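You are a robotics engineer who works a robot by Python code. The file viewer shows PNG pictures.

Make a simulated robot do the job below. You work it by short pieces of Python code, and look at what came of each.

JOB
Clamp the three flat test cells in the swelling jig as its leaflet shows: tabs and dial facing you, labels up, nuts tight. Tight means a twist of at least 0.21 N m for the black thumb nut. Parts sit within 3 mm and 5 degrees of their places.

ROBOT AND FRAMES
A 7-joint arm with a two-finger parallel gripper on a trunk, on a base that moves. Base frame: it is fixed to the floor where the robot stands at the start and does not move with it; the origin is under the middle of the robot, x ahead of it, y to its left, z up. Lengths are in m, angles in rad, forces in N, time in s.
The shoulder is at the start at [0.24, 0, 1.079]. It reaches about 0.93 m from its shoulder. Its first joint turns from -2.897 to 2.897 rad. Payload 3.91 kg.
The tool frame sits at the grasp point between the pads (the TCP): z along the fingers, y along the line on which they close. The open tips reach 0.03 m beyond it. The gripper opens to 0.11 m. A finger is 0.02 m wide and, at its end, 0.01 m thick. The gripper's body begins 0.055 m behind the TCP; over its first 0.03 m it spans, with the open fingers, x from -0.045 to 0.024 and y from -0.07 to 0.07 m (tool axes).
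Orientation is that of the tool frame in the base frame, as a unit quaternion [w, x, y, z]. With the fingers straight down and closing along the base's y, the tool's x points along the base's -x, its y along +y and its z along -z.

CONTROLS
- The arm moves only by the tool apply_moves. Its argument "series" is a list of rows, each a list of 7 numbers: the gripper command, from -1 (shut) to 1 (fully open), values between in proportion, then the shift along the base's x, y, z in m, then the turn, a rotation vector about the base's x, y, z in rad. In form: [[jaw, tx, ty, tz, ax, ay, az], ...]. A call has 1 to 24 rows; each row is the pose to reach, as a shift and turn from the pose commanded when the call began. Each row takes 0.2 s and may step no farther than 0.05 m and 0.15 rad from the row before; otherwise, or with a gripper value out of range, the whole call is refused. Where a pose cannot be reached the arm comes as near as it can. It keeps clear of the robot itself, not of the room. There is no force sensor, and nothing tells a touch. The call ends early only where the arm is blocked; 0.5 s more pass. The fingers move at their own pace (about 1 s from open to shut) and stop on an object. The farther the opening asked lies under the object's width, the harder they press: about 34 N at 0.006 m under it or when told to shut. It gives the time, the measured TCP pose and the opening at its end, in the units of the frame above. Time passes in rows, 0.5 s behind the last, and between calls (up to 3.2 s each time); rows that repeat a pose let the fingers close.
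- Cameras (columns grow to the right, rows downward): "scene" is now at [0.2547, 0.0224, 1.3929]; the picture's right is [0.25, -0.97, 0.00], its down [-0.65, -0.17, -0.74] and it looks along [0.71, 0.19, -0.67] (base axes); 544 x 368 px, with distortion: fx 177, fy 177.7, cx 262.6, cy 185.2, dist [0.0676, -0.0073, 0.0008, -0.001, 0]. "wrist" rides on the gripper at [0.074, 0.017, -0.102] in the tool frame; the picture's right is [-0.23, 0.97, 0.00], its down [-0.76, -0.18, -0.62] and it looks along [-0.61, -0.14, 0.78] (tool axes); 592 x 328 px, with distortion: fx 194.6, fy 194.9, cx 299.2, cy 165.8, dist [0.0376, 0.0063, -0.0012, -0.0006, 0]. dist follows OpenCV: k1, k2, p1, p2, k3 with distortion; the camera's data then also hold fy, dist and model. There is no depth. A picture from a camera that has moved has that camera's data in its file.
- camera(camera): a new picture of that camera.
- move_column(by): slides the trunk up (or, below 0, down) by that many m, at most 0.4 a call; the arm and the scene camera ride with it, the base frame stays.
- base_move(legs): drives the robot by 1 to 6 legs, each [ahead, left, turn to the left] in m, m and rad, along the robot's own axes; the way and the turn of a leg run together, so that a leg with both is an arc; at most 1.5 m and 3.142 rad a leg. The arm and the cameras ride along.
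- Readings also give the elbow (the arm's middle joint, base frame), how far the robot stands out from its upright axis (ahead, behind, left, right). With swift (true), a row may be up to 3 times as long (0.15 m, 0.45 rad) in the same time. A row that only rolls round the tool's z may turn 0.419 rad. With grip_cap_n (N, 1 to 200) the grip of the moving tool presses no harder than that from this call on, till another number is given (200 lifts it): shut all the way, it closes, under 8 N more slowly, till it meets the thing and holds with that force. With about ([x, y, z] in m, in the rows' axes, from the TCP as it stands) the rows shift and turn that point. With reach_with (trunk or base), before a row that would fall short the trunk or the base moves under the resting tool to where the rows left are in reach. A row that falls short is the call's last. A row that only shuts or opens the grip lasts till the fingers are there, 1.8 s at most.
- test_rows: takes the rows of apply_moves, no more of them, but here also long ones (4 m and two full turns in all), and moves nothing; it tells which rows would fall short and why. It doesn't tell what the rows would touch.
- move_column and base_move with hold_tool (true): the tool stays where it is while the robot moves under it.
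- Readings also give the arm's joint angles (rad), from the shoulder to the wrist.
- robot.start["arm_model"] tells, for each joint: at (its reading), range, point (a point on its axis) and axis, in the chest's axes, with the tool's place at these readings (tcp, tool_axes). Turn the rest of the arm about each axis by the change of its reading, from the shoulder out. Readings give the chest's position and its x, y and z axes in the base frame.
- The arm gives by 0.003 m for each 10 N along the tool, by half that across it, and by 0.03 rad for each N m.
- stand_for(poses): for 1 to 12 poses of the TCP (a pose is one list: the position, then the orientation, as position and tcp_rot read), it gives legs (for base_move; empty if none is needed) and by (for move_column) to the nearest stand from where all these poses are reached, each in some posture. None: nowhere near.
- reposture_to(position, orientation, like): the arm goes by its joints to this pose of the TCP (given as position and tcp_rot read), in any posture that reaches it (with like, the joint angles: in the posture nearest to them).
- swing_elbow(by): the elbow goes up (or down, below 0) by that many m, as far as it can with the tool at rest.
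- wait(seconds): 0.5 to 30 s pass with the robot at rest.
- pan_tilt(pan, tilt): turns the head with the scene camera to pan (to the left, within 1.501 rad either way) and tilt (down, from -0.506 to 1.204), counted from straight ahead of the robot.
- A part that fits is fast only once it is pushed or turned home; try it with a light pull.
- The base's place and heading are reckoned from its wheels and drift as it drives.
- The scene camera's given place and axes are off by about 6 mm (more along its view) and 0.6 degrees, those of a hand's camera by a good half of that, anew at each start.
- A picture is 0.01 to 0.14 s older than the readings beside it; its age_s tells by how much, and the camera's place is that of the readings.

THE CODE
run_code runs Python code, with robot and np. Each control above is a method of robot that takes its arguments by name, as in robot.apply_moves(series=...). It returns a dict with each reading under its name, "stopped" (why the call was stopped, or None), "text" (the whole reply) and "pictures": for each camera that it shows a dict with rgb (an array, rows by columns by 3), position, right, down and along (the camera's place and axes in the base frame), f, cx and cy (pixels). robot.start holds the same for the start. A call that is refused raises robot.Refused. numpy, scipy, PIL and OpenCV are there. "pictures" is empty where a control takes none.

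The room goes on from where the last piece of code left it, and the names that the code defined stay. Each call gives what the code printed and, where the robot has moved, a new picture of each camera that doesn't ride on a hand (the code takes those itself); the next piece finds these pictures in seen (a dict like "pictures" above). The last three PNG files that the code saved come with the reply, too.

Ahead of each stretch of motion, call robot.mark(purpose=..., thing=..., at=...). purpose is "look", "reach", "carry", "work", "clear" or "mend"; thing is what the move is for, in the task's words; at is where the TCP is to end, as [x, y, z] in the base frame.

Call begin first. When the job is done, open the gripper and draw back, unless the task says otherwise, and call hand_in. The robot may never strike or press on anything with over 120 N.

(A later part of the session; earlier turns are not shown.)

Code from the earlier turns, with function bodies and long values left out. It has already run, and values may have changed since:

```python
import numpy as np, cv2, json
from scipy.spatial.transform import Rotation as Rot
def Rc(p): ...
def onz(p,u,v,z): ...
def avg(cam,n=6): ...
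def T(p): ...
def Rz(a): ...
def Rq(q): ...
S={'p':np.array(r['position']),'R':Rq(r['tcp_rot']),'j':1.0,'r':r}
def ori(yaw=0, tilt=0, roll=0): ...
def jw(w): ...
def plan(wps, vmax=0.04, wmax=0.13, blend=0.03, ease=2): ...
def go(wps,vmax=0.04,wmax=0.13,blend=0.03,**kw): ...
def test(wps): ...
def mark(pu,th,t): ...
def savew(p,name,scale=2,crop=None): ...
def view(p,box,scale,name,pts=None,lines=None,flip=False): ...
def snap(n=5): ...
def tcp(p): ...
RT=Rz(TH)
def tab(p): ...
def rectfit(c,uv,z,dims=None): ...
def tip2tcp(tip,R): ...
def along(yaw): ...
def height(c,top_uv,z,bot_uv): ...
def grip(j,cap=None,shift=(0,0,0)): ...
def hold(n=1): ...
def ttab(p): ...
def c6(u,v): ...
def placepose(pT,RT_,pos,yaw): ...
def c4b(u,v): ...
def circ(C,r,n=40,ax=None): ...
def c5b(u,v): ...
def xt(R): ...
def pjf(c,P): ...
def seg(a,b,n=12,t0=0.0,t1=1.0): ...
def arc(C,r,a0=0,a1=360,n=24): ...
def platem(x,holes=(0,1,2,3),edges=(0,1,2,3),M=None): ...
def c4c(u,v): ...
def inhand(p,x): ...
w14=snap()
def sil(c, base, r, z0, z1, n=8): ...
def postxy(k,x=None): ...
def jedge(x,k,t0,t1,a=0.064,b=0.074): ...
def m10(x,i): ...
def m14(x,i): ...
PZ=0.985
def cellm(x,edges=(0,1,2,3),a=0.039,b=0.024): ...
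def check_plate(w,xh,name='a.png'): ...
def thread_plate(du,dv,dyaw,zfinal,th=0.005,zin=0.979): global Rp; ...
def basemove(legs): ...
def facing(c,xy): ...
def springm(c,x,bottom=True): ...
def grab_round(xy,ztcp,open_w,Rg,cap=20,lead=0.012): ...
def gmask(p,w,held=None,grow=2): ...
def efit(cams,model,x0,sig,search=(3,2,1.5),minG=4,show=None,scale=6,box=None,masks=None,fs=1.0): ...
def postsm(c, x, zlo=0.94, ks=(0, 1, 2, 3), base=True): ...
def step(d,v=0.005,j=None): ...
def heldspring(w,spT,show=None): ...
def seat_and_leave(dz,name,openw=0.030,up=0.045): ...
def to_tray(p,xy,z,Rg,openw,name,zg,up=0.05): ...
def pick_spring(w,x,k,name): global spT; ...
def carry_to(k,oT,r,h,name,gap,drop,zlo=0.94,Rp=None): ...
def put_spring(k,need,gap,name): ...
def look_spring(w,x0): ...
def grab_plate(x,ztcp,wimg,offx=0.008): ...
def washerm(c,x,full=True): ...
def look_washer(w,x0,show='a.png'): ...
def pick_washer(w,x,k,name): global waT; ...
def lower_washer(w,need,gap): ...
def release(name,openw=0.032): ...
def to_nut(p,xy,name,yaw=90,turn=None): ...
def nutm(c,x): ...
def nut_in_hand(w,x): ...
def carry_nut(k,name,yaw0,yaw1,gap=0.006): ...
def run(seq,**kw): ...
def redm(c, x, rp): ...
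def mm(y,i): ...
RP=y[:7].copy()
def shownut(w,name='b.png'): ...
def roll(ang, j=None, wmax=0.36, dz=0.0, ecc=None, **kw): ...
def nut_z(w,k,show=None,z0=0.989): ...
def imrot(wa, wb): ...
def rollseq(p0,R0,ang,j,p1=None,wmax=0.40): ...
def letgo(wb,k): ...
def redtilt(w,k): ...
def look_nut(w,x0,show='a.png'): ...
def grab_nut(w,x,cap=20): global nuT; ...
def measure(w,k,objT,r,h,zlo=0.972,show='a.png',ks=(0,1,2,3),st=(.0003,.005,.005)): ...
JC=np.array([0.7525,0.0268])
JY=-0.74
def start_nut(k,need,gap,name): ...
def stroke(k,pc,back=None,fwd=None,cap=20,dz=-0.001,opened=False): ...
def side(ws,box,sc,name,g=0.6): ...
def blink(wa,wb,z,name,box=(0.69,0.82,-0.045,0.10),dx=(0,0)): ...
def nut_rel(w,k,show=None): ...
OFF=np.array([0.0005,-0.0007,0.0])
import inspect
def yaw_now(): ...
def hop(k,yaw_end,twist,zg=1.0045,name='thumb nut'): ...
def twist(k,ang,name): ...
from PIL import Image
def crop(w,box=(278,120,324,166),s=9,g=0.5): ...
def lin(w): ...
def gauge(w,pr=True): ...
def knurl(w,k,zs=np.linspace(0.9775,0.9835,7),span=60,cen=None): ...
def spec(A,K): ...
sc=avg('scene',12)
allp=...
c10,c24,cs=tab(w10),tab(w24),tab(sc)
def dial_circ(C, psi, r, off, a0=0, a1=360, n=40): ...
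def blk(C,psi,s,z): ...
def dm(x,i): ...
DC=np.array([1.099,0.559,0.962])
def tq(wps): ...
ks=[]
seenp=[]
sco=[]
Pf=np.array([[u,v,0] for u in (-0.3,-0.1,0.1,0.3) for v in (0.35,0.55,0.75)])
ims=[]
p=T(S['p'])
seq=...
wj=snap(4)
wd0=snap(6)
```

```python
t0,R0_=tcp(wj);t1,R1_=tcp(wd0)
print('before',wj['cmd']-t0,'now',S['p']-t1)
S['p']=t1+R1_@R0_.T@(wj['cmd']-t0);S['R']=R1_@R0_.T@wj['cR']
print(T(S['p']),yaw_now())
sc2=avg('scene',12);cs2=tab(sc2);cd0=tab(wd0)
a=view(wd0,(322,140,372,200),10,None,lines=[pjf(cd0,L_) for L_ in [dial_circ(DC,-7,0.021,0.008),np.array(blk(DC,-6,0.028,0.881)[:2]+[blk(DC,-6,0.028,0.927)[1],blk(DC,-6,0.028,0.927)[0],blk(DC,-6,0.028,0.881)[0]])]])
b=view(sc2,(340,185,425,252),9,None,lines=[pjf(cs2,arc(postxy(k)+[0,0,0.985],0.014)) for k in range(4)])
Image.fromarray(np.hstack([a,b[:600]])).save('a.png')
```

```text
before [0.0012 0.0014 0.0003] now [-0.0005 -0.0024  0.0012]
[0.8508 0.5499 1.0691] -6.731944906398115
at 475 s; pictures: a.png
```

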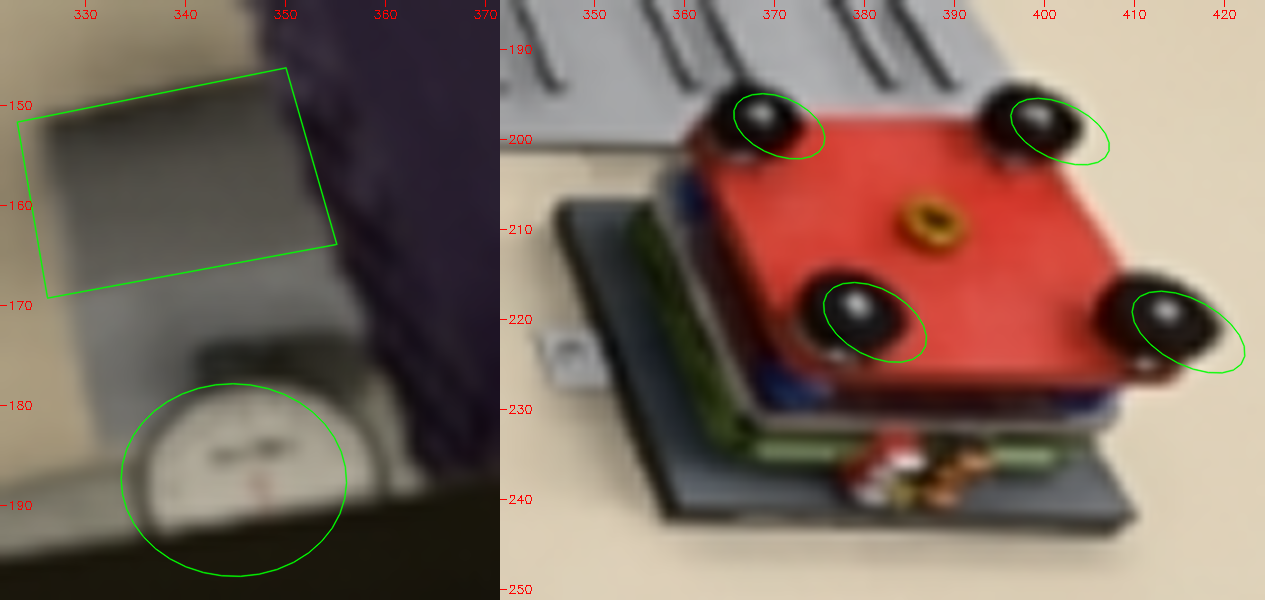

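```python
obs={2:(368.6,197.2),3:(399.2,197.4),1:(379,218.3),0:(413.6,219)}
dl=np.array([onz(cs2,*uv,0.985)-postxy(k) for k,uv in obs.items()]);print(dl*1e3)
# the same measure from the old stand, to cancel the camera's own bias
for k in (0,1,3):
    uv=pjf(cs,postxy(k)+[0,0,0.985])[0];u0,v0=int(round(uv[0])),int(round(uv[1]));g_=sc['rgb'][v0-2:v0+3,u0-2:u0+3].astype(float).min(2);g_=np.clip(g_-g_.max()*0.5,0,None);yy,xx=np.mgrid[v0-2:v0+3,u0-2:u0+3]
    print(k,(onz(cs,(g_*xx).sum()/g_.sum(),(g_*yy).sum()/g_.sum(),0.985)-postxy(k))*1e3)
print(onz(cd0,347.6,187.6,0.962))
DC=np.array([1.101,0.564,0.962]);Rg=ori(-7,15);zt=(RT.T@Rg)[:,2]
g=DC-zt*0.017;pre=g-zt*0.048
mark('reach','dial gauge',g)
test([(pre,Rg,0.2),(g,Rg,0.2),(g+[0,0,0.08],Rg,0.2)])
go([(pre+[-0.03,0,0.018],Rg,jw(0.066)),(pre+OFF,Rg,jw(0.066))],vmax=[0.042,0.02])
wd1=snap(6);savew(wd1,'cur.png')
```

```text
[[  4.9188   3.722  985.    ]
 [  6.2834   4.0291 985.    ]
 [  6.1031   3.0558 985.    ]
 [  7.1432   2.0944 985.    ]]
0 [ -1.036   -0.6327 985.    ]
1 [ -1.6935  -0.819  985.    ]
3 [ -1.3044   0.9793 985.    ]
[1.095  0.5649 0.962 ]
every row is in reach
t 476.8 T [1.0845 0.5611 1.0246] err mm [-0.3 -4.2 -0.2] rot [-0.11  0.41  0.03] w 0.0661 q [-0.906, 1.653, 1.431, 1.248, 1.59, 1.48, 2.922] stop None
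at 477 s; pictures: scene, cur.png
```

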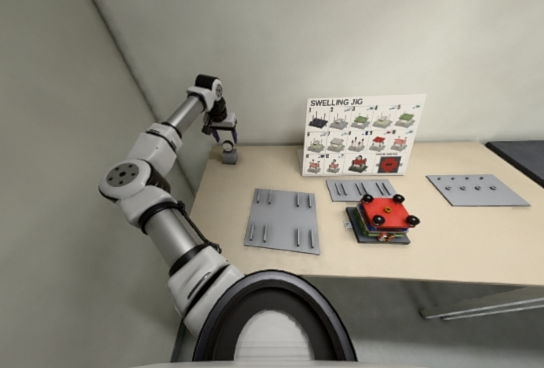

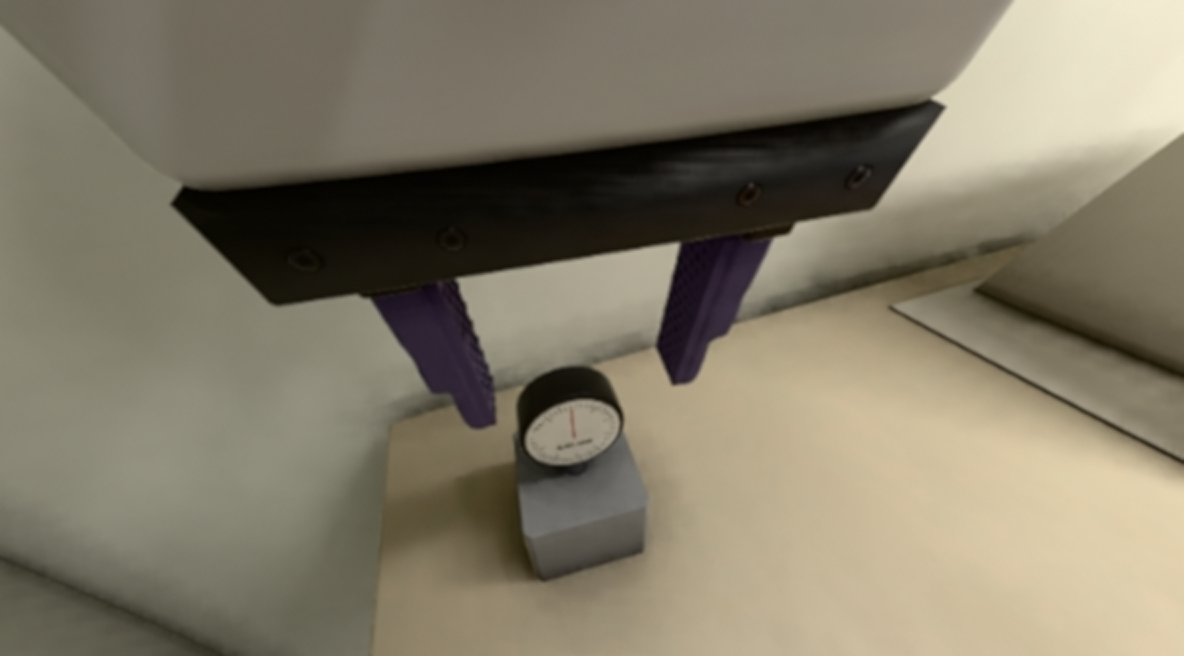

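```python
cd1=tab(wd1)
def dm2(x,i):
    C=x[:3];psi,R_,t,rf,bpsi,s,zt=x[3:10];Cb=C+np.r_[x[10:12],0]
    T_=blk(Cb,bpsi,s,zt);B_=blk(Cb,bpsi,s,0.881)
    if i==0: return [dial_circ(C,psi,rf,t/2,0,360,60),dial_circ(C,psi,R_,-t/2,35,150,24),seg(T_[1],B_[1],10,.1,.9),seg(T_[0],B_[0],10,.1,.9),seg(B_[0],B_[1],10,.1,.9),seg(T_[1],T_[2],8,.05,.6),seg(T_[0],T_[3],8,.05,.6),seg(T_[0],T_[1],10,.1,.9)]
    if i==1: return [dial_circ(C,psi,rf,t/2,190,365,30),seg(T_[0],B_[0],10,.1,.9),seg(B_[0],B_[1],8,.1,.7),seg(T_[0],T_[3],8,.05,.6)]
xd,e=efit([cd1,cd0],dm2,[1.101,0.564,0.962,-7,0.0235,0.016,0.0212,-6,0.028,0.927,0,0],[.005,.005,.004,10,.002,.003,.002,10,.003,.003,.001,.001],search=(5,4,3,2,1.5),show='a.png',scale=7,minG=3)
print(xd,e,efit.sd)
print(ttab(wd1))
```

```text
[ 1.1033  0.5645  0.9627 -5.9428  0.0238  0.0178  0.0214 -6.2602  0.0298  0.9271 -0.0006 -0.0003] (183, 0.1) [0.0004 0.0001 0.0004 0.4447 0.0005 0.0006 0.0001 0.3604 0.0001 0.0004 0.0005 0.0002]
(array([1.0839, 0.5615, 1.0247]), array([[-0.9602,  0.1221,  0.251 ],
       [ 0.1175,  0.9925, -0.0331],
       [-0.2532, -0.0023, -0.9674]]))
at 477 s; pictures: a.png
```

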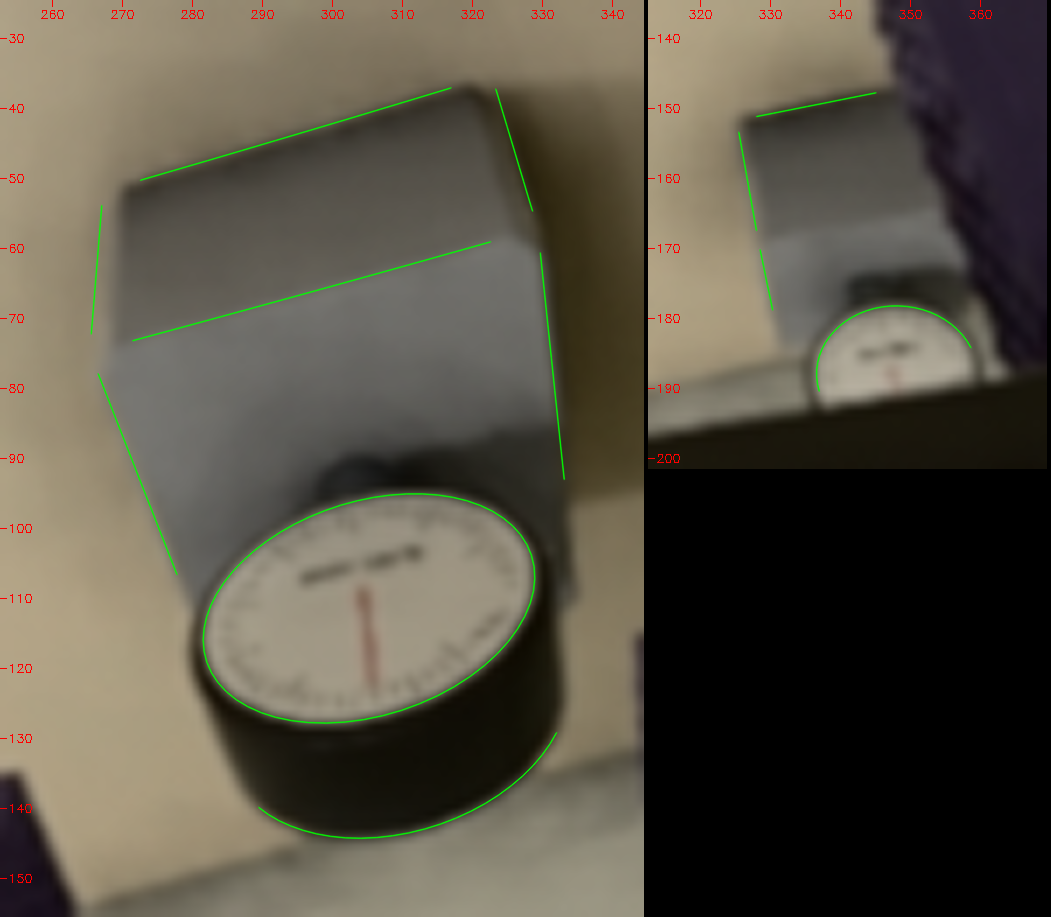

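```python
DC=xd[:3].copy();DPSI=-6.1;Rg=ori(DPSI,15);zt=(RT.T@Rg)[:,2]
g=DC-zt*0.016
mark('reach','dial gauge',g)
pc=g+[0.0007,0.0022,0]
go([(pc-zt*0.02,Rg,jw(0.064)),(pc,Rg,jw(0.060))],vmax=[0.016,0.010])
wd2=snap(6);savew(wd2,'cur.png');t,R=ttab(wd2);print('dial in tool',R.T@(DC-t),'to go',g-t)
cd2=tab(wd2)
def dm3(x,i):
    C=x[:3];psi=x[3]
    return [dial_circ(C,psi,xd[6],xd[5]/2,0,360,60),dial_circ(C,psi,xd[4],-xd[5]/2,45,135,24)]
y,e=efit([cd2],dm3,np.r_[DC,DPSI],[.002,.002,.002,2],search=(4,2,1.5),masks=[gmask(wd2,wd2['w'],grow=1)],show='a.png',scale=7);print(y,e,R.T@(y[:3]-t))
```

```text
t 478.1 T [1.0987 0.5654 0.9775] err mm [-1.2 -1.7 -0.6] rot [-0.32  0.51 -0.2 ] w 0.0602 q [-0.873, 1.593, 1.478, 1.192, 1.63, 1.415, 2.937] stop None
dial in tool [-0.0012  0.0002  0.0151] to go [0.0008 0.0001 0.0011]
[ 1.1025  0.5649  0.9624 -6.0858] (83, 0.11) [-0.0003  0.0006  0.0152]
at 478 s; pictures: scene, cur.png, a.png
```

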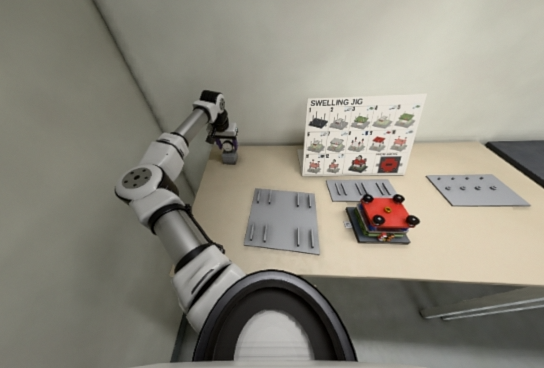

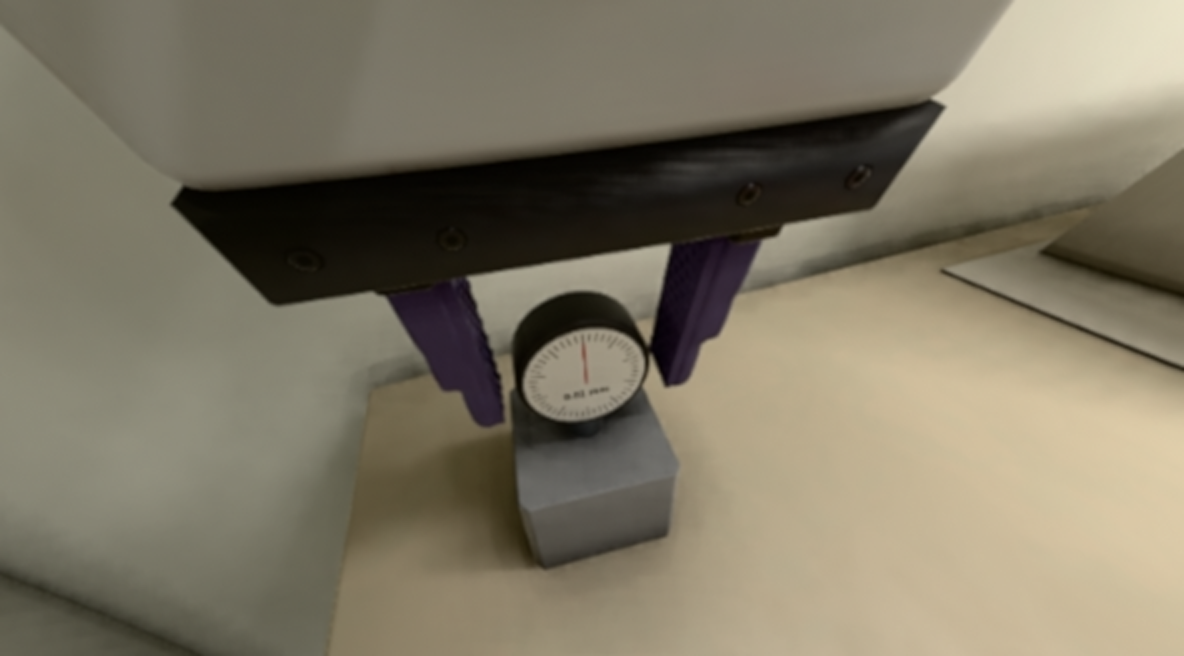

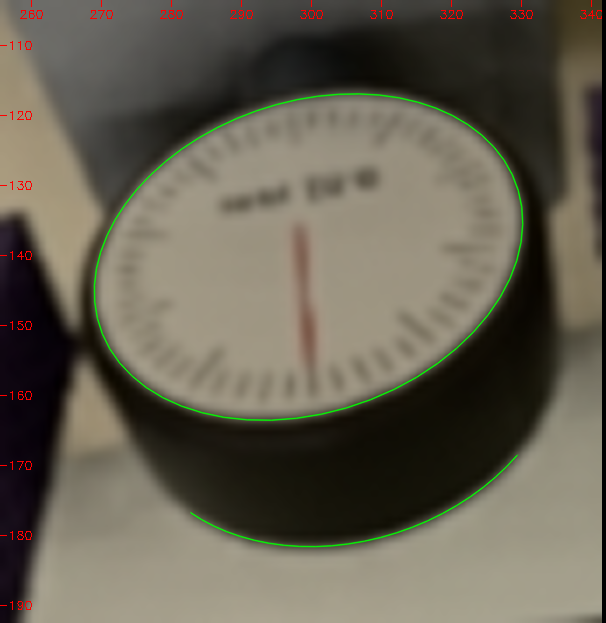

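```python
grip(-1,30,shift=(0.0002,0.0003,0))
wd3=snap(6);print(wd3['w'])
assert 0.042<wd3['w']<0.050
p=T(S['p']);mark('carry','dial gauge',p+[0,0,0.066])
go([(p+[0,0,0.02],S['R'],-1),(p+[0,0,0.066],S['R'],-1)],vmax=[0.009,0.014],blend=0)
wd4=snap(8)
a=view(wd3,(245,30,355,195),5,None);b=view(wd4,(245,30,355,195),5,None);Image.fromarray(np.hstack([a,b])).save('a.png')
sc3=avg('scene',6);view(sc3,(195,90,265,175),9,'b.png');
```

```text
t 479.1 T [1.0986 0.5654 0.9777] err mm [-1.5 -2.  -0.4] rot [-0.32  0.51 -0.2 ] w 0.0465 q [-0.873, 1.593, 1.478, 1.192, 1.63, 1.415, 2.936] stop None
0.0465
t 480.8 T [1.0991 0.5651 1.0444] err mm [-0.9 -2.3  0.3] rot [-0.32  0.51 -0.2 ] w 0.0465 q [-0.853, 1.684, 1.426, 1.145, 1.569, 1.499, 2.957] stop None
at 481 s; pictures: scene, a.png, b.png
```

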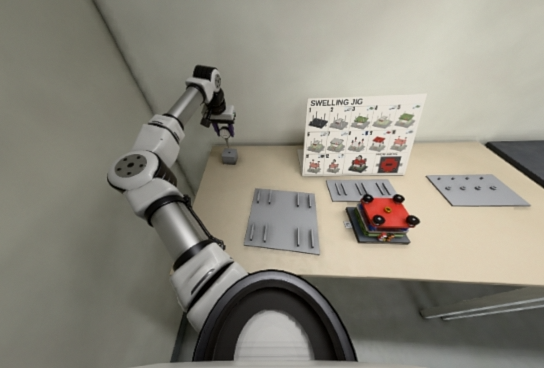

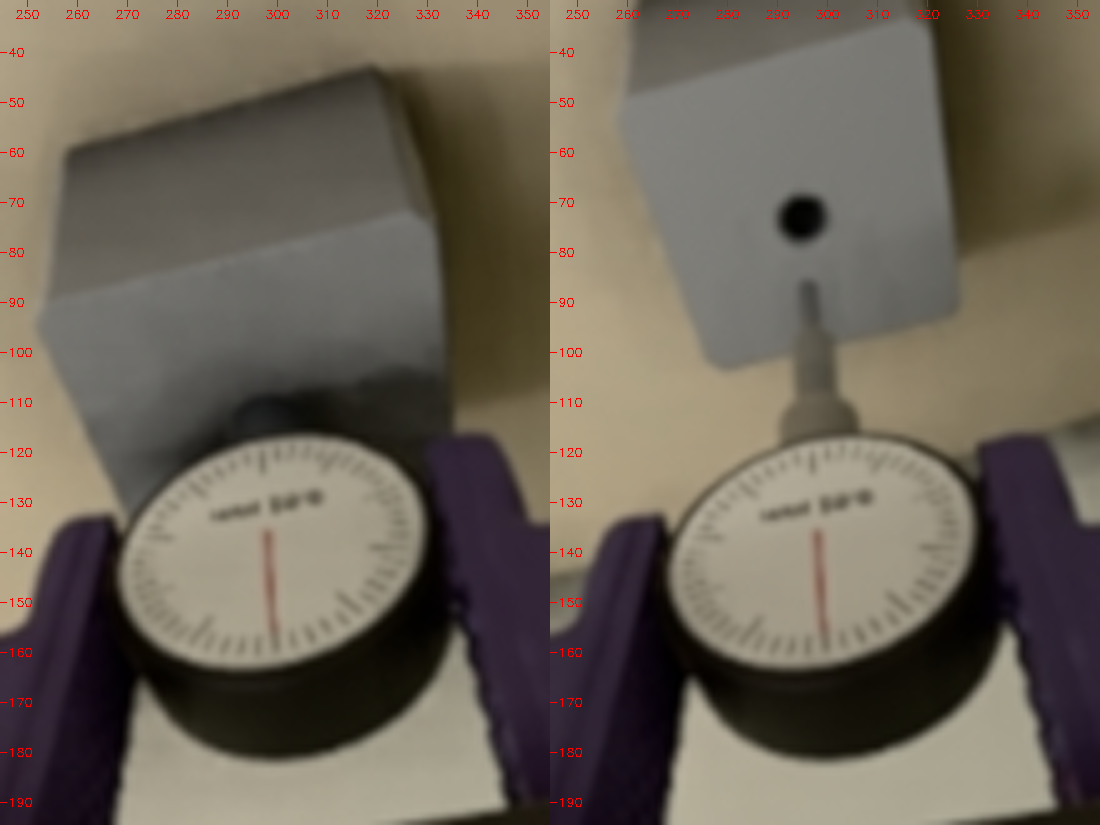

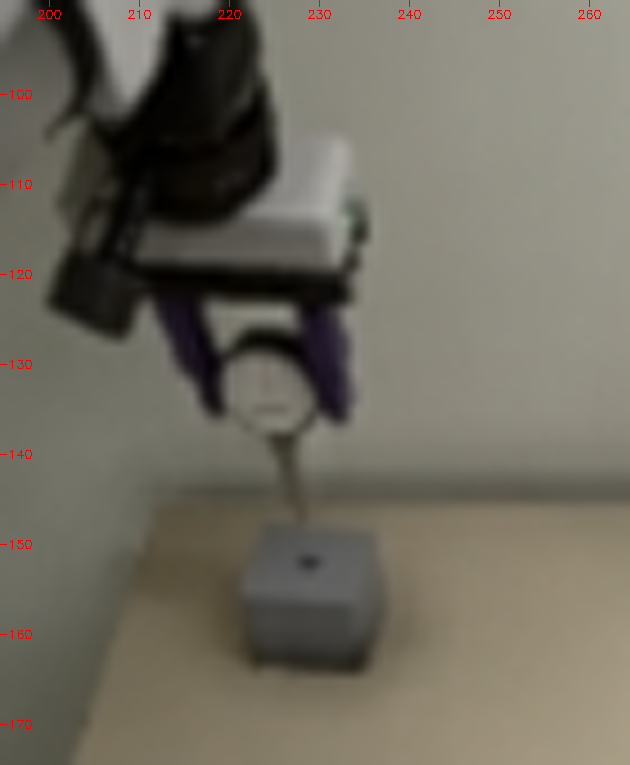

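```python
cd4=tab(wd4);t4,R4=ttab(wd4);t3,R3=ttab(wd3);cd3=tab(wd3)
y3,e=efit([cd3],dm3,np.r_[DC,DPSI],[.002,.002,.002,2],search=(3,2,1.2),masks=[gmask(wd3,wd3['w'],grow=0)]);print(y3,e,R3.T@(y3[:3]-t3))
y4,e=efit([cd4],dm3,np.r_[y3[:3]+t4-t3,DPSI],[.002,.002,.002,2],search=(3,2,1.2),masks=[gmask(wd4,wd4['w'],grow=0)]);print(y4,e,R4.T@(y4[:3]-t4))
hx,e=efit([cd4],lambda x,i:[arc((x[0],x[1],0.9271),x[2],0,360,30)],[DC[0],DC[1],0.005],[.003,.003,.001],search=(4,2,1.2));print('hole',hx,e)
def stem(c,C,x,ax=np.array([0,0,1.])):
    # x: du,dv of the tip against the centre, lengths to collar end, stem end, tip; radii
    du,dv,l1,l2,l3,r1,r2,r3=x;f=facing(c,C)
    P=lambda l:np.array(C)+np.array([du*l/l3,dv*l/l3,-l])
    def sl(r,la,lb):
        A=sil(c,P(la),r,P(la)[2],P(la)[2],2);B=sil(c,P(lb),r,P(lb)[2],P(lb)[2],2)
        return [seg(A[i][0],B[i][0],8) for i in(0,1)]
    return [arc(P(l1),r1,f-85,f+85,20),arc(P(l2),r2,f-85,f-40,5),arc(P(l2),r2,f+40,f+85,5),arc(P(l3),r3,f-70,f+70,8)]+sl(r2,l1+0.009,l2-0.001)+sl(r3,l2+0.006,l3-0.001)
xs,e=efit([cd4],lambda x,i:stem(cd4,y4[:3],x),[0,0,0.0356,0.056,0.074,0.0065,0.004,0.002],[.0001,.001,.003,.006,.008,.001,.0005,.0005],search=(4,3,2,1.2),minG=2,show='a.png',scale=12,box=(272,60,322,125));print(xs,e)
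```

```text
[ 1.1023  0.5646  0.9625 -6.205 ] (73, 0.11) [-0.0002  0.0002  0.0152]
[ 1.1034  0.5642  1.0288 -6.0375] (74, 0.1) [-0.0008  0.0001  0.0159]
hole [1.1029 0.5642 0.0046] (30, 0.1)
[-0.      0.0001  0.0367  0.0587  0.0767  0.0065  0.0037  0.0018] (68, 0.1)
at 481 s; pictures: a.png
```

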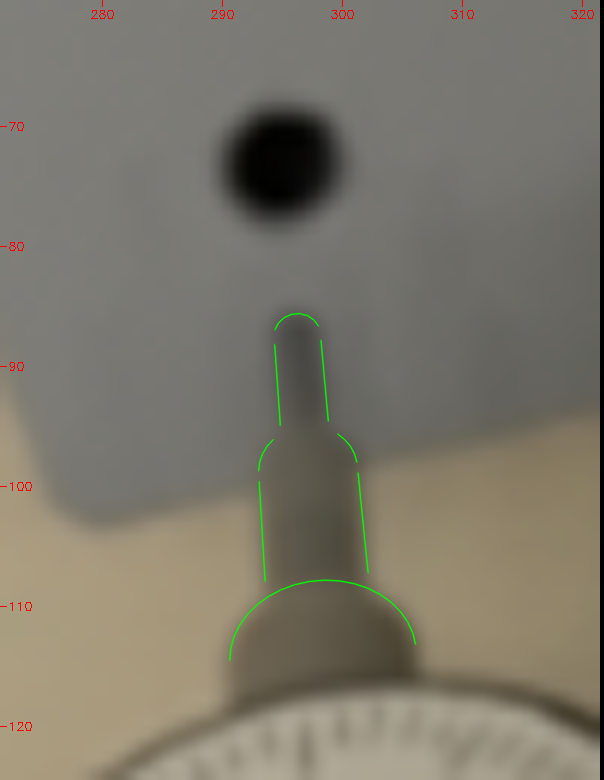

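```python
cT=(R3.T@(y3[:3]-t3)+R4.T@(y4[:3]-t4))/2; aT=R4.T@np.array([0,0,-1.]); nT=R4.T@np.array([np.cos(np.radians(-6.1)),np.sin(np.radians(-6.1)),0])
L1,L2,L3=0.036,0.058,0.076
JC_old=np.array(JC).copy();JY_old=JY
JC=np.array(JC_old,float);JC[:2]+=[0.0074,0.0034]
print(JC,cT,aT)
Rm=Rz(np.radians(JY+6.1))@R4      # wanted measured attitude, table frame
Rj=Rot.from_rotvec(-np.radians([-0.15,0.3,-0.15])).as_matrix()@RT@Rm
bush=np.array([JC[0]+0.0004,JC[1]-0.0003,0.976])
pj_=bush+[0,0,0.011+L3]-Rm@cT
mark('carry','dial gauge',bush+[0,0,L1]-Rm@cT)
p=T(S['p'])
wps=[((0.95,0.44,1.095),ori(-4,15),-1),(pj_+[0.012,0.045,0.02]+[0.0005,0.001,0],Rj,-1),(pj_+[0.0005,0.001,0],Rj,-1)]
test(wps)
go(wps,vmax=[0.04,0.042,0.016],blend=0.03)
wd5=snap(8);savew(wd5,'cur.png')
```

```text
[0.7599 0.0302] [-0.0005  0.0002  0.0156] [0.2524 0.0036 0.9676]
every row is in reach
t 485.1 T [0.7552 0.0288 1.0781] err mm [-1.2 -2.   0.2] rot [-0.11  0.3  -0.24] w 0.0465 q [-0.072, 1.941, 1.442, 1.92, 1.428, 1.625, 1.302] stop None
at 485 s; pictures: scene, cur.png
```

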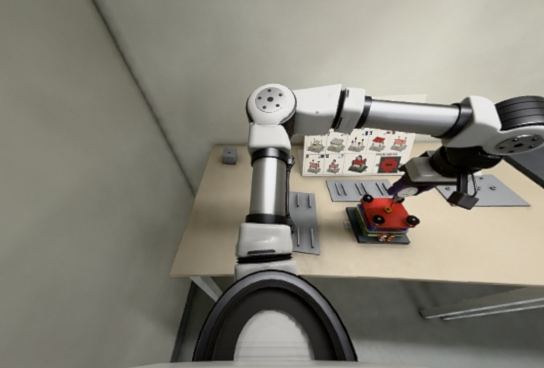

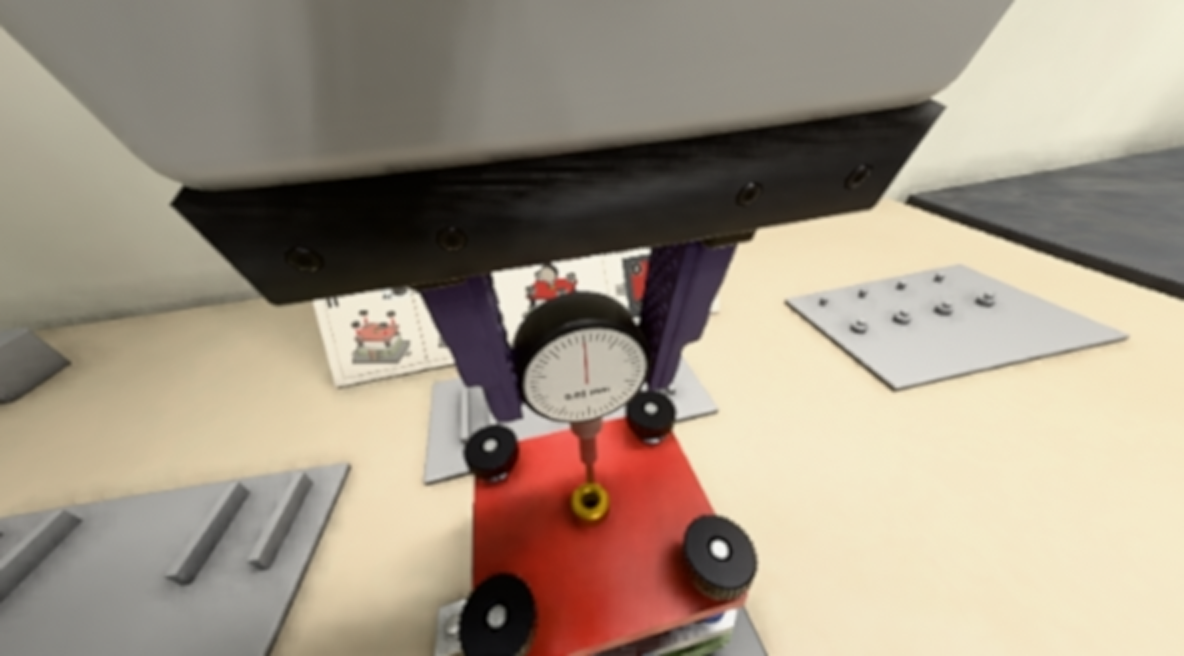

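```python
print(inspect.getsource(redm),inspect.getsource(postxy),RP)
def jigfit(w,show='a.png',x0=None,search=(5,3,2,1.2)):
    c=tab(w);t,R=ttab(w);C=t+R@cT;ax=R@aT
    mk=gmask(w,w['w'],grow=1).astype(np.uint8)
    def hull(P,val=1): cv2.fillConvexPoly(mk,cv2.convexHull(np.clip(pjf(c,P),-2000,2000).round().astype(np.int32)),val)
    hull(np.r_[dial_circ(C,JY,0.026,0.010),dial_circ(C,JY,0.026,-0.010)])
    hull(np.r_[arc(C,0.008),arc(C+ax*L1,0.008)]);hull(np.r_[arc(C,0.0055),arc(C+ax*min(L2,C[2]-0.976),0.0055)]);hull(np.r_[arc(C,0.003),arc(C+ax*min(L3,C[2]-0.976),0.003)])
    for k in range(4):
        b=postxy(k);hull(np.r_[arc(b+[0,0,0.966],0.013),arc(b+[0,0,0.975],0.017),arc(b+[0,0,0.986],0.017)]);hull(arc(b+[0,0,PZ],0.008),0)
    def m(y,i):
        x=y[:4]
        return [arc(postxy(q,x)+[0,0,PZ+x[2]],y[7],0,360,20) for q in range(4)]+[l+[y[5],y[6],y[4]] for l in redm(c,x,RP)]
    y,e=efit([c],m,np.r_[JC[0],JC[1],0,JY,-0.001,0.0002,0,0.0033],[.003,.003,.001,.6,.0003,.0003,.0003,.0003],search=search,masks=[mk>0],show=show,scale=5,box=(205,0,375,150))
    print('jig',y,e);return y
yj=jigfit(wd5)
```

```text
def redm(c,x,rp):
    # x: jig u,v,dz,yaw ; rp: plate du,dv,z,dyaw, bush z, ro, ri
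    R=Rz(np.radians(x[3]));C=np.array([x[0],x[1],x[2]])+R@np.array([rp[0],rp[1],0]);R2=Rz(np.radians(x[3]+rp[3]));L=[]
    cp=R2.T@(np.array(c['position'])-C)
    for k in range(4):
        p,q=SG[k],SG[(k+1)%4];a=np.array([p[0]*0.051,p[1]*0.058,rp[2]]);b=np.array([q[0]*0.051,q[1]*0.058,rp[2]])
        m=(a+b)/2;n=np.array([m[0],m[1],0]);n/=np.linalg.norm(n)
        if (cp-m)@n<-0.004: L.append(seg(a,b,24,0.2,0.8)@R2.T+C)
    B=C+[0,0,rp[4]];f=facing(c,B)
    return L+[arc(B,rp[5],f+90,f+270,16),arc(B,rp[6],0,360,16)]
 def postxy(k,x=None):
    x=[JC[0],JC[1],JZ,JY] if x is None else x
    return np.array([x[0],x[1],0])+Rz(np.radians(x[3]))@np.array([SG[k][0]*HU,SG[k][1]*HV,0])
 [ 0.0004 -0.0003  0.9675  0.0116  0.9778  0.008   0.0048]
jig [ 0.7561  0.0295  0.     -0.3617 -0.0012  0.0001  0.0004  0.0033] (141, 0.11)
at 485 s; pictures: a.png
```

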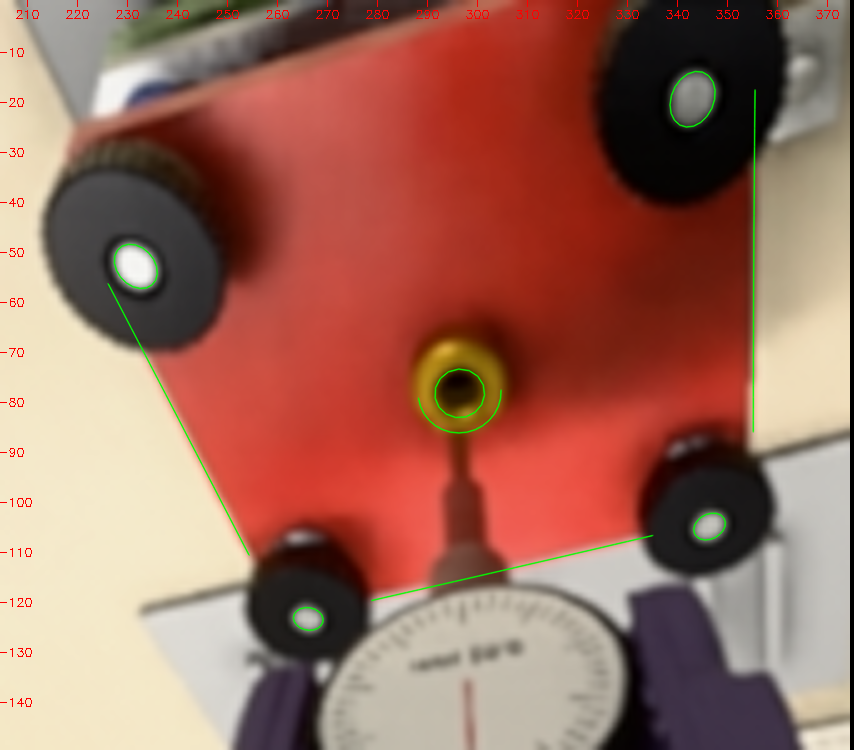

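```python
JC[:2]=yj[:2];JY=yj[3]
def dstate(w,y):
    t,R=ttab(w);C=t+R@cT;ax=R@aT;n=R@nT
    b=np.array([y[0]+RP[0]+y[5],y[1]+RP[1]+y[6],RP[4]+y[2]+y[4]])
    print('bush',b,'| centre-bush mm',((C-b)*1e3).round(2),'stem end',((C+ax*L2-b)*1e3).round(2),'tip',((C+ax*L3-b)*1e3).round(2),'collar gap',round((C+ax*L1-b)[2]*1e3,2))
    print('lean deg',np.degrees(ax[:2]).round(2),'yaw vs jig',round(np.degrees(np.arctan2(n[1],n[0]))-y[3],2));return C,ax,n,b
C5,ax5,n5,b5=dstate(wd5,yj)
cd5=tab(wd5);t5,R5=ttab(wd5)
y5,e=efit([cd5],dm3,np.r_[C5,JY],[.002,.002,.002,2],search=(3,2,1.2),masks=[gmask(wd5,wd5['w'],grow=0)]);print(y5,e,R5.T@(y5[:3]-t5),cT)
Ls=[pjf(cd5,L_) for L_ in stem(cd5,C5,[ax5[0]*L3,ax5[1]*L3,xs[2],xs[3],xs[4],xs[5],xs[6],xs[7]])]
view(wd5,(272,60,322,125),12,'a.png',lines=Ls);
```

```text
bush [0.7567 0.0296 0.9766] | centre-bush mm [ 3.1  -1.7  86.15] stem end [ 3.21 -1.62 28.15] tip [ 3.25 -1.6  10.15] collar gap 50.15
lean deg [0.11 0.08] yaw vs jig -0.45
[ 0.7598  0.0278  1.0627 -1.3698] (69, 0.15) [-0.0005  0.      0.0156] [-0.0005  0.0002  0.0156]
at 485 s; pictures: a.png
```

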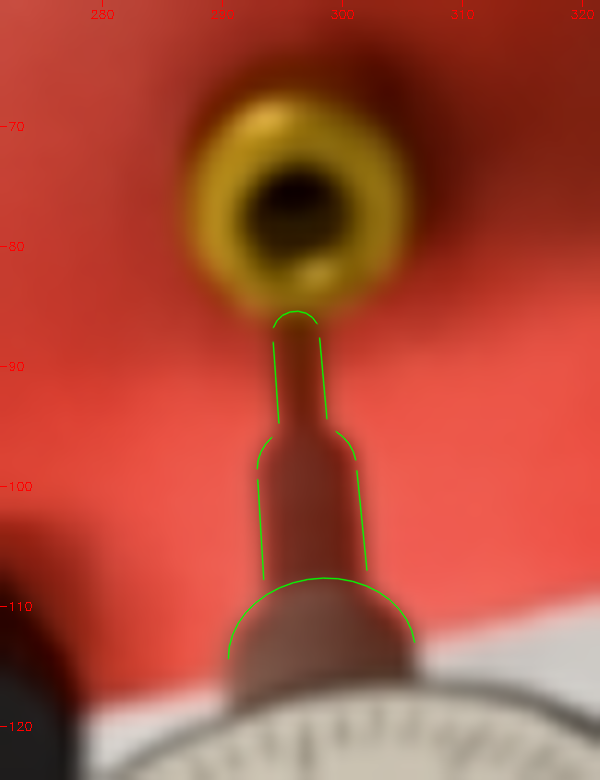

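```python
p=T(S['p']);Rn=Rz(np.radians(0.65))@S['R'];d=np.array([-0.0032,0.00165,0])
go([(p+d+[0,0,-0.005],Rn,-1),(p+d+[0,0,-0.0245],Rn,-1)],vmax=[0.004,0.006],blend=0)
wd6=snap(8);y6=jigfit(wd6,search=(3,2,1.2),show=None);C6,ax6,n6,b6=dstate(wd6,y6)
cd6=tab(wd6)
Ls=[pjf(cd6,L_) for L_ in [arc(b6,0.008,0,360,30),arc(C6+ax6*L2,0.004,0,360,20)]]
Image.fromarray(np.hstack([view(wd6,(272,65,322,125),12,None,lines=Ls),view(wd6,(272,65,322,125),12,None)])).save('a.png')
```

```text
t 486.5 T [0.7527 0.0302 1.0542] err mm [-0.5 -2.3  0.8] rot [-0.22  0.17  0.02] w 0.0465 q [-0.073, 1.918, 1.48, 1.958, 1.461, 1.595, 1.258] stop None
jig [ 0.7563  0.0297 -0.     -0.383  -0.0014  0.0002  0.0001  0.0033] (104, 0.19)
bush [0.7569 0.0296 0.9764] | centre-bush mm [-0.42  0.98 62.57] stem end [-0.27  1.    4.57] tip [ -0.23   1.01 -13.43] collar gap 26.57
lean deg [0.15 0.02] yaw vs jig 0.22
at 487 s; pictures: scene, a.png
```

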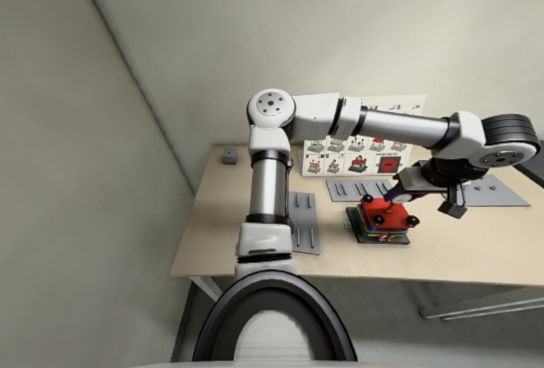

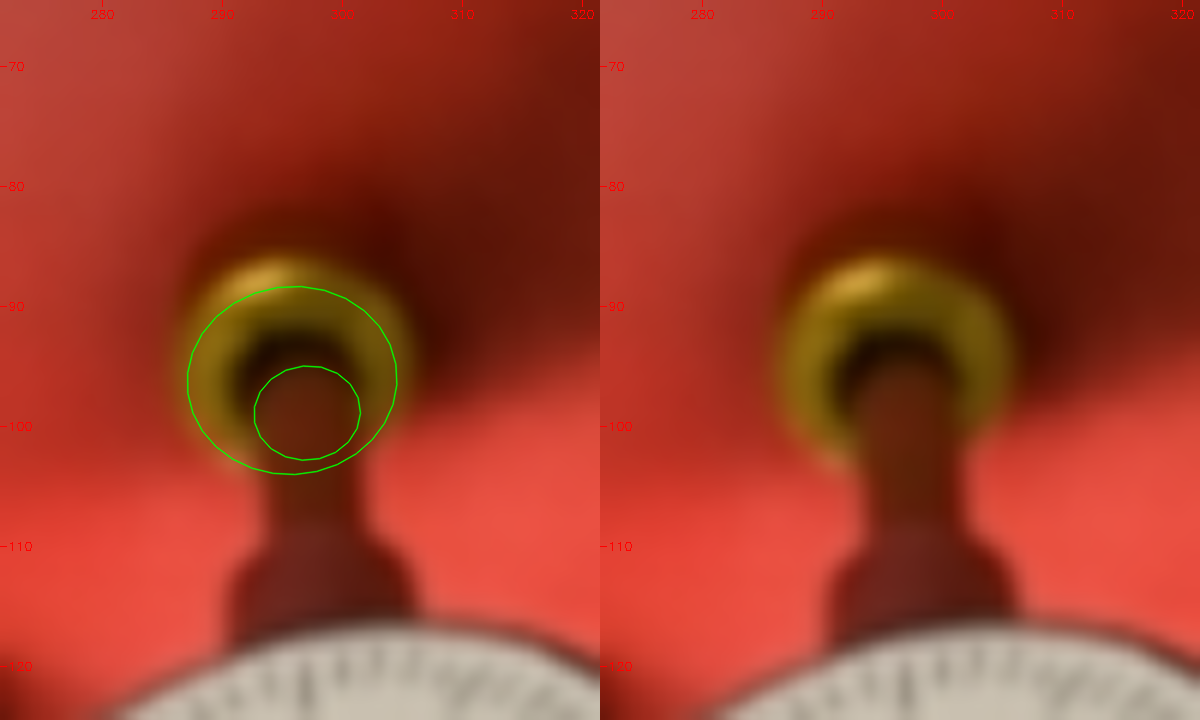

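```python
p=T(S['p']);d=np.array([0.0001,-0.0008,0])
go([(p+d+[0,0,-0.0015],S['R'],-1),(p+d+[0,0,-0.012],S['R'],-1)],vmax=[0.0015,0.004],blend=0)
wd7=snap(8);y7=jigfit(wd7,search=(3,2,1.2),show=None);C7,ax7,n7,b7=dstate(wd7,y7)
def inhand(w):
    c=tab(w);t,R=ttab(w);C=t+R@cT
    y,e=efit([c],dm3,np.r_[C,JY],[.002,.002,.002,2],search=(4,2,1.2),masks=[gmask(w,w['w'],grow=0)]);print('dial in hand, change mm',((R.T@(y[:3]-t)-cT)*1e3).round(2),'yaw',round(y[3],2),e);return y
inhand(wd7)
Image.fromarray(np.hstack([view(wd6,(262,70,337,190),7,None),view(wd7,(262,70,337,190),7,None)])).save('a.png')
```

```text
t 487.9 T [0.7517 0.0314 1.0416] err mm [-1.6 -0.4  0.2] rot [-0.11  0.31 -0.09] w 0.0465 q [-0.066, 1.904, 1.504, 1.963, 1.482, 1.581, 1.25] stop None
jig [ 0.7553  0.0315  0.0003 -0.2752 -0.0013  0.0002  0.0001  0.0033] (99, 0.11)
bush [0.7559 0.0313 0.9767] | centre-bush mm [-0.33 -0.28 49.81] stem end [-0.36 -0.04 -8.19] tip [ -0.37   0.03 -26.19] collar gap 13.81
lean deg [-0.03  0.24] yaw vs jig 0.22
dial in hand, change mm [-0.06 -0.08  0.03] yaw -0.59 (72, 0.09)
at 488 s; pictures: scene, a.png
```

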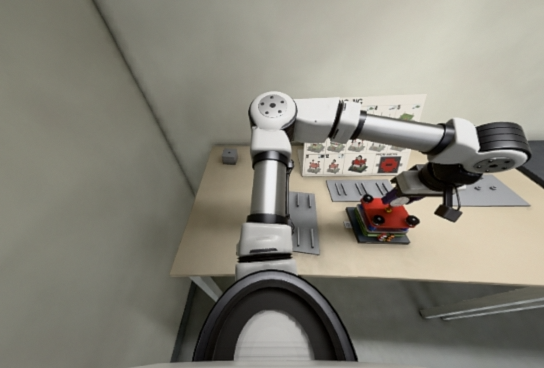

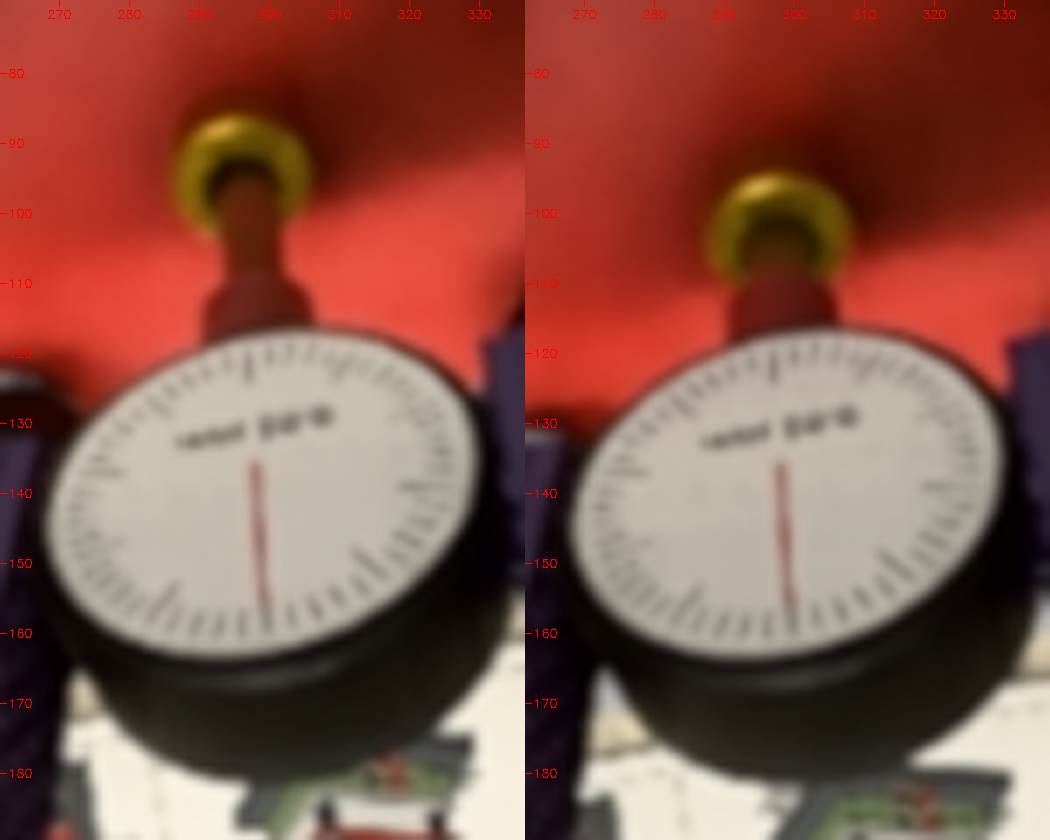

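```python
p=T(S['p']);mark('work','dial gauge',p+[0,0,-0.0138])
go([(p+[0.0002,0,-0.0185],S['R'],-1)],vmax=0.004,blend=0)
wd8=snap(8);y8=jigfit(wd8,search=(3,2,1.2),show='b.png');C8,ax8,n8,b8=dstate(wd8,y8);inhand(wd8)
Image.fromarray(np.hstack([view(wd7,(262,70,337,190),7,None),view(wd8,(262,70,337,190),7,None)])).save('a.png')
```

```text
t 489.2 T [0.7517 0.0303 1.0275] err mm [-1.8 -1.4  4.6] rot [-0.09 -0.05  0.03] w 0.0465 q [-0.063, 1.888, 1.531, 1.976, 1.51, 1.564, 1.236] stop None
jig [ 0.7552  0.0301 -0.0009 -0.3151 -0.0014  0.0002  0.0001  0.0032] (76, 0.11)
bush [0.7558 0.03   0.9755] | centre-bush mm [-0.   -0.08 36.01] stem end [  0.26  -0.04 -21.99] tip [  0.35  -0.03 -39.99] collar gap 0.01
lean deg [0.26 0.04] yaw vs jig 0.3
dial in hand, change mm [ 0.05 -0.05 -0.21] yaw -0.45 (72, 0.1)
at 489 s; pictures: scene, b.png, a.png
```

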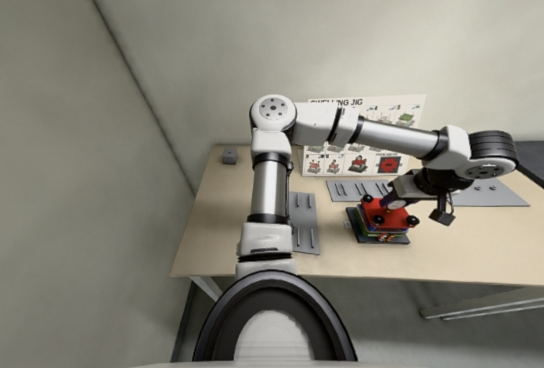

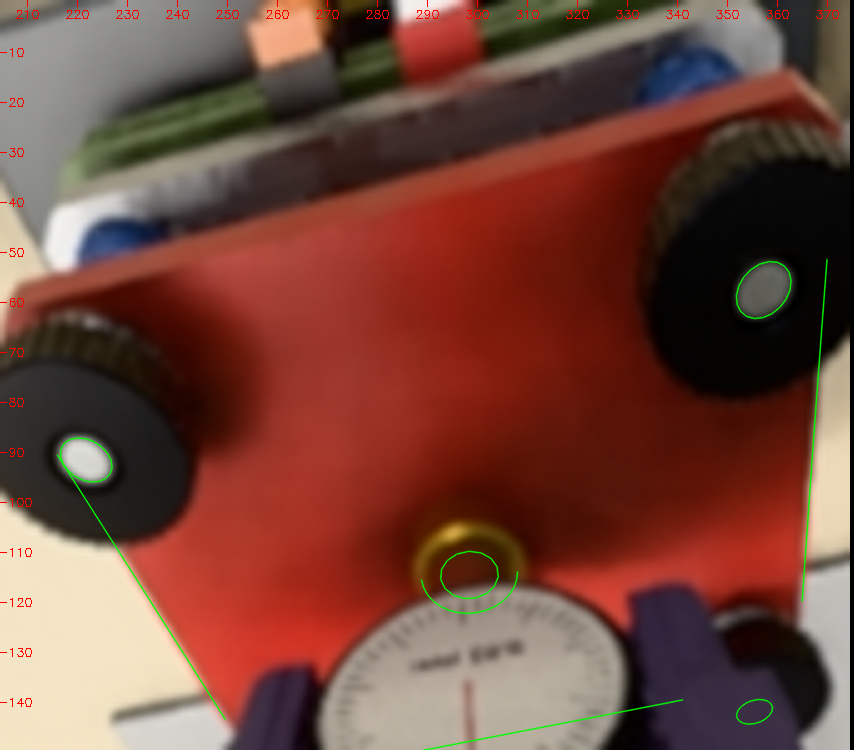

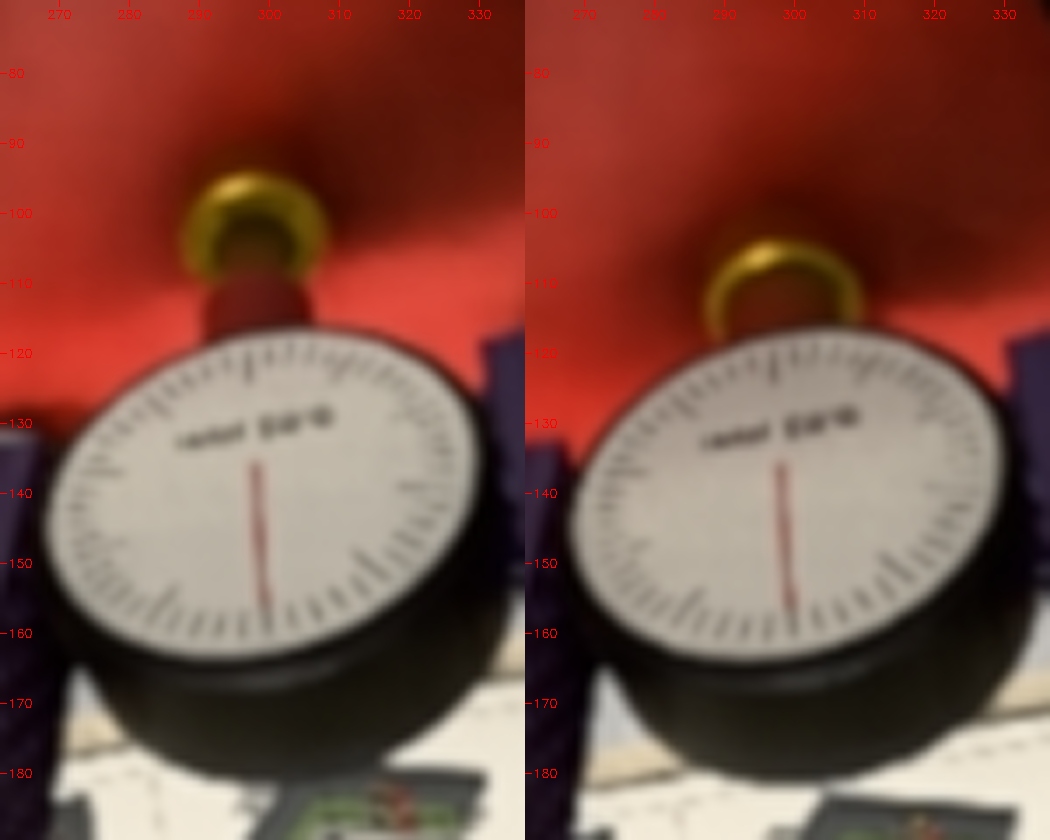

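```python
p=T(S['p'])
go([(p+[0,0,0.0066],S['R'],-1)],vmax=0.003,blend=0)
wd9=snap(8);y9=jigfit(wd9,search=(3,2,1.2),show=None);C9,ax9,n9,b9=dstate(wd9,y9);inhand(wd9)
Image.fromarray(np.hstack([view(wd8,(272,90,327,135),10,None),view(wd9,(272,90,327,135),10,None)])).save('a.png')
```

```text
t 490.4 T [0.7521 0.0309 1.0294] err mm [-1.4 -0.8 -0.1] rot [-0.11  0.18  0.03] w 0.0465 q [-0.066, 1.892, 1.524, 1.972, 1.501, 1.567, 1.241] stop None
jig [ 0.7551  0.0302 -0.0007 -0.3628 -0.0014  0.0002  0.0002  0.0032] (89, 0.2)
bush [0.7557 0.0302 0.9757] | centre-bush mm [-0.07 -0.28 38.96] stem end [ -0.06  -0.14 -19.04] tip [ -0.06  -0.1  -37.04] collar gap 2.96
lean deg [0.01 0.14] yaw vs jig 0.28
dial in hand, change mm [ 0.05 -0.04 -0.36] yaw -0.57 (72, 0.1)
at 490 s; pictures: scene, a.png
```

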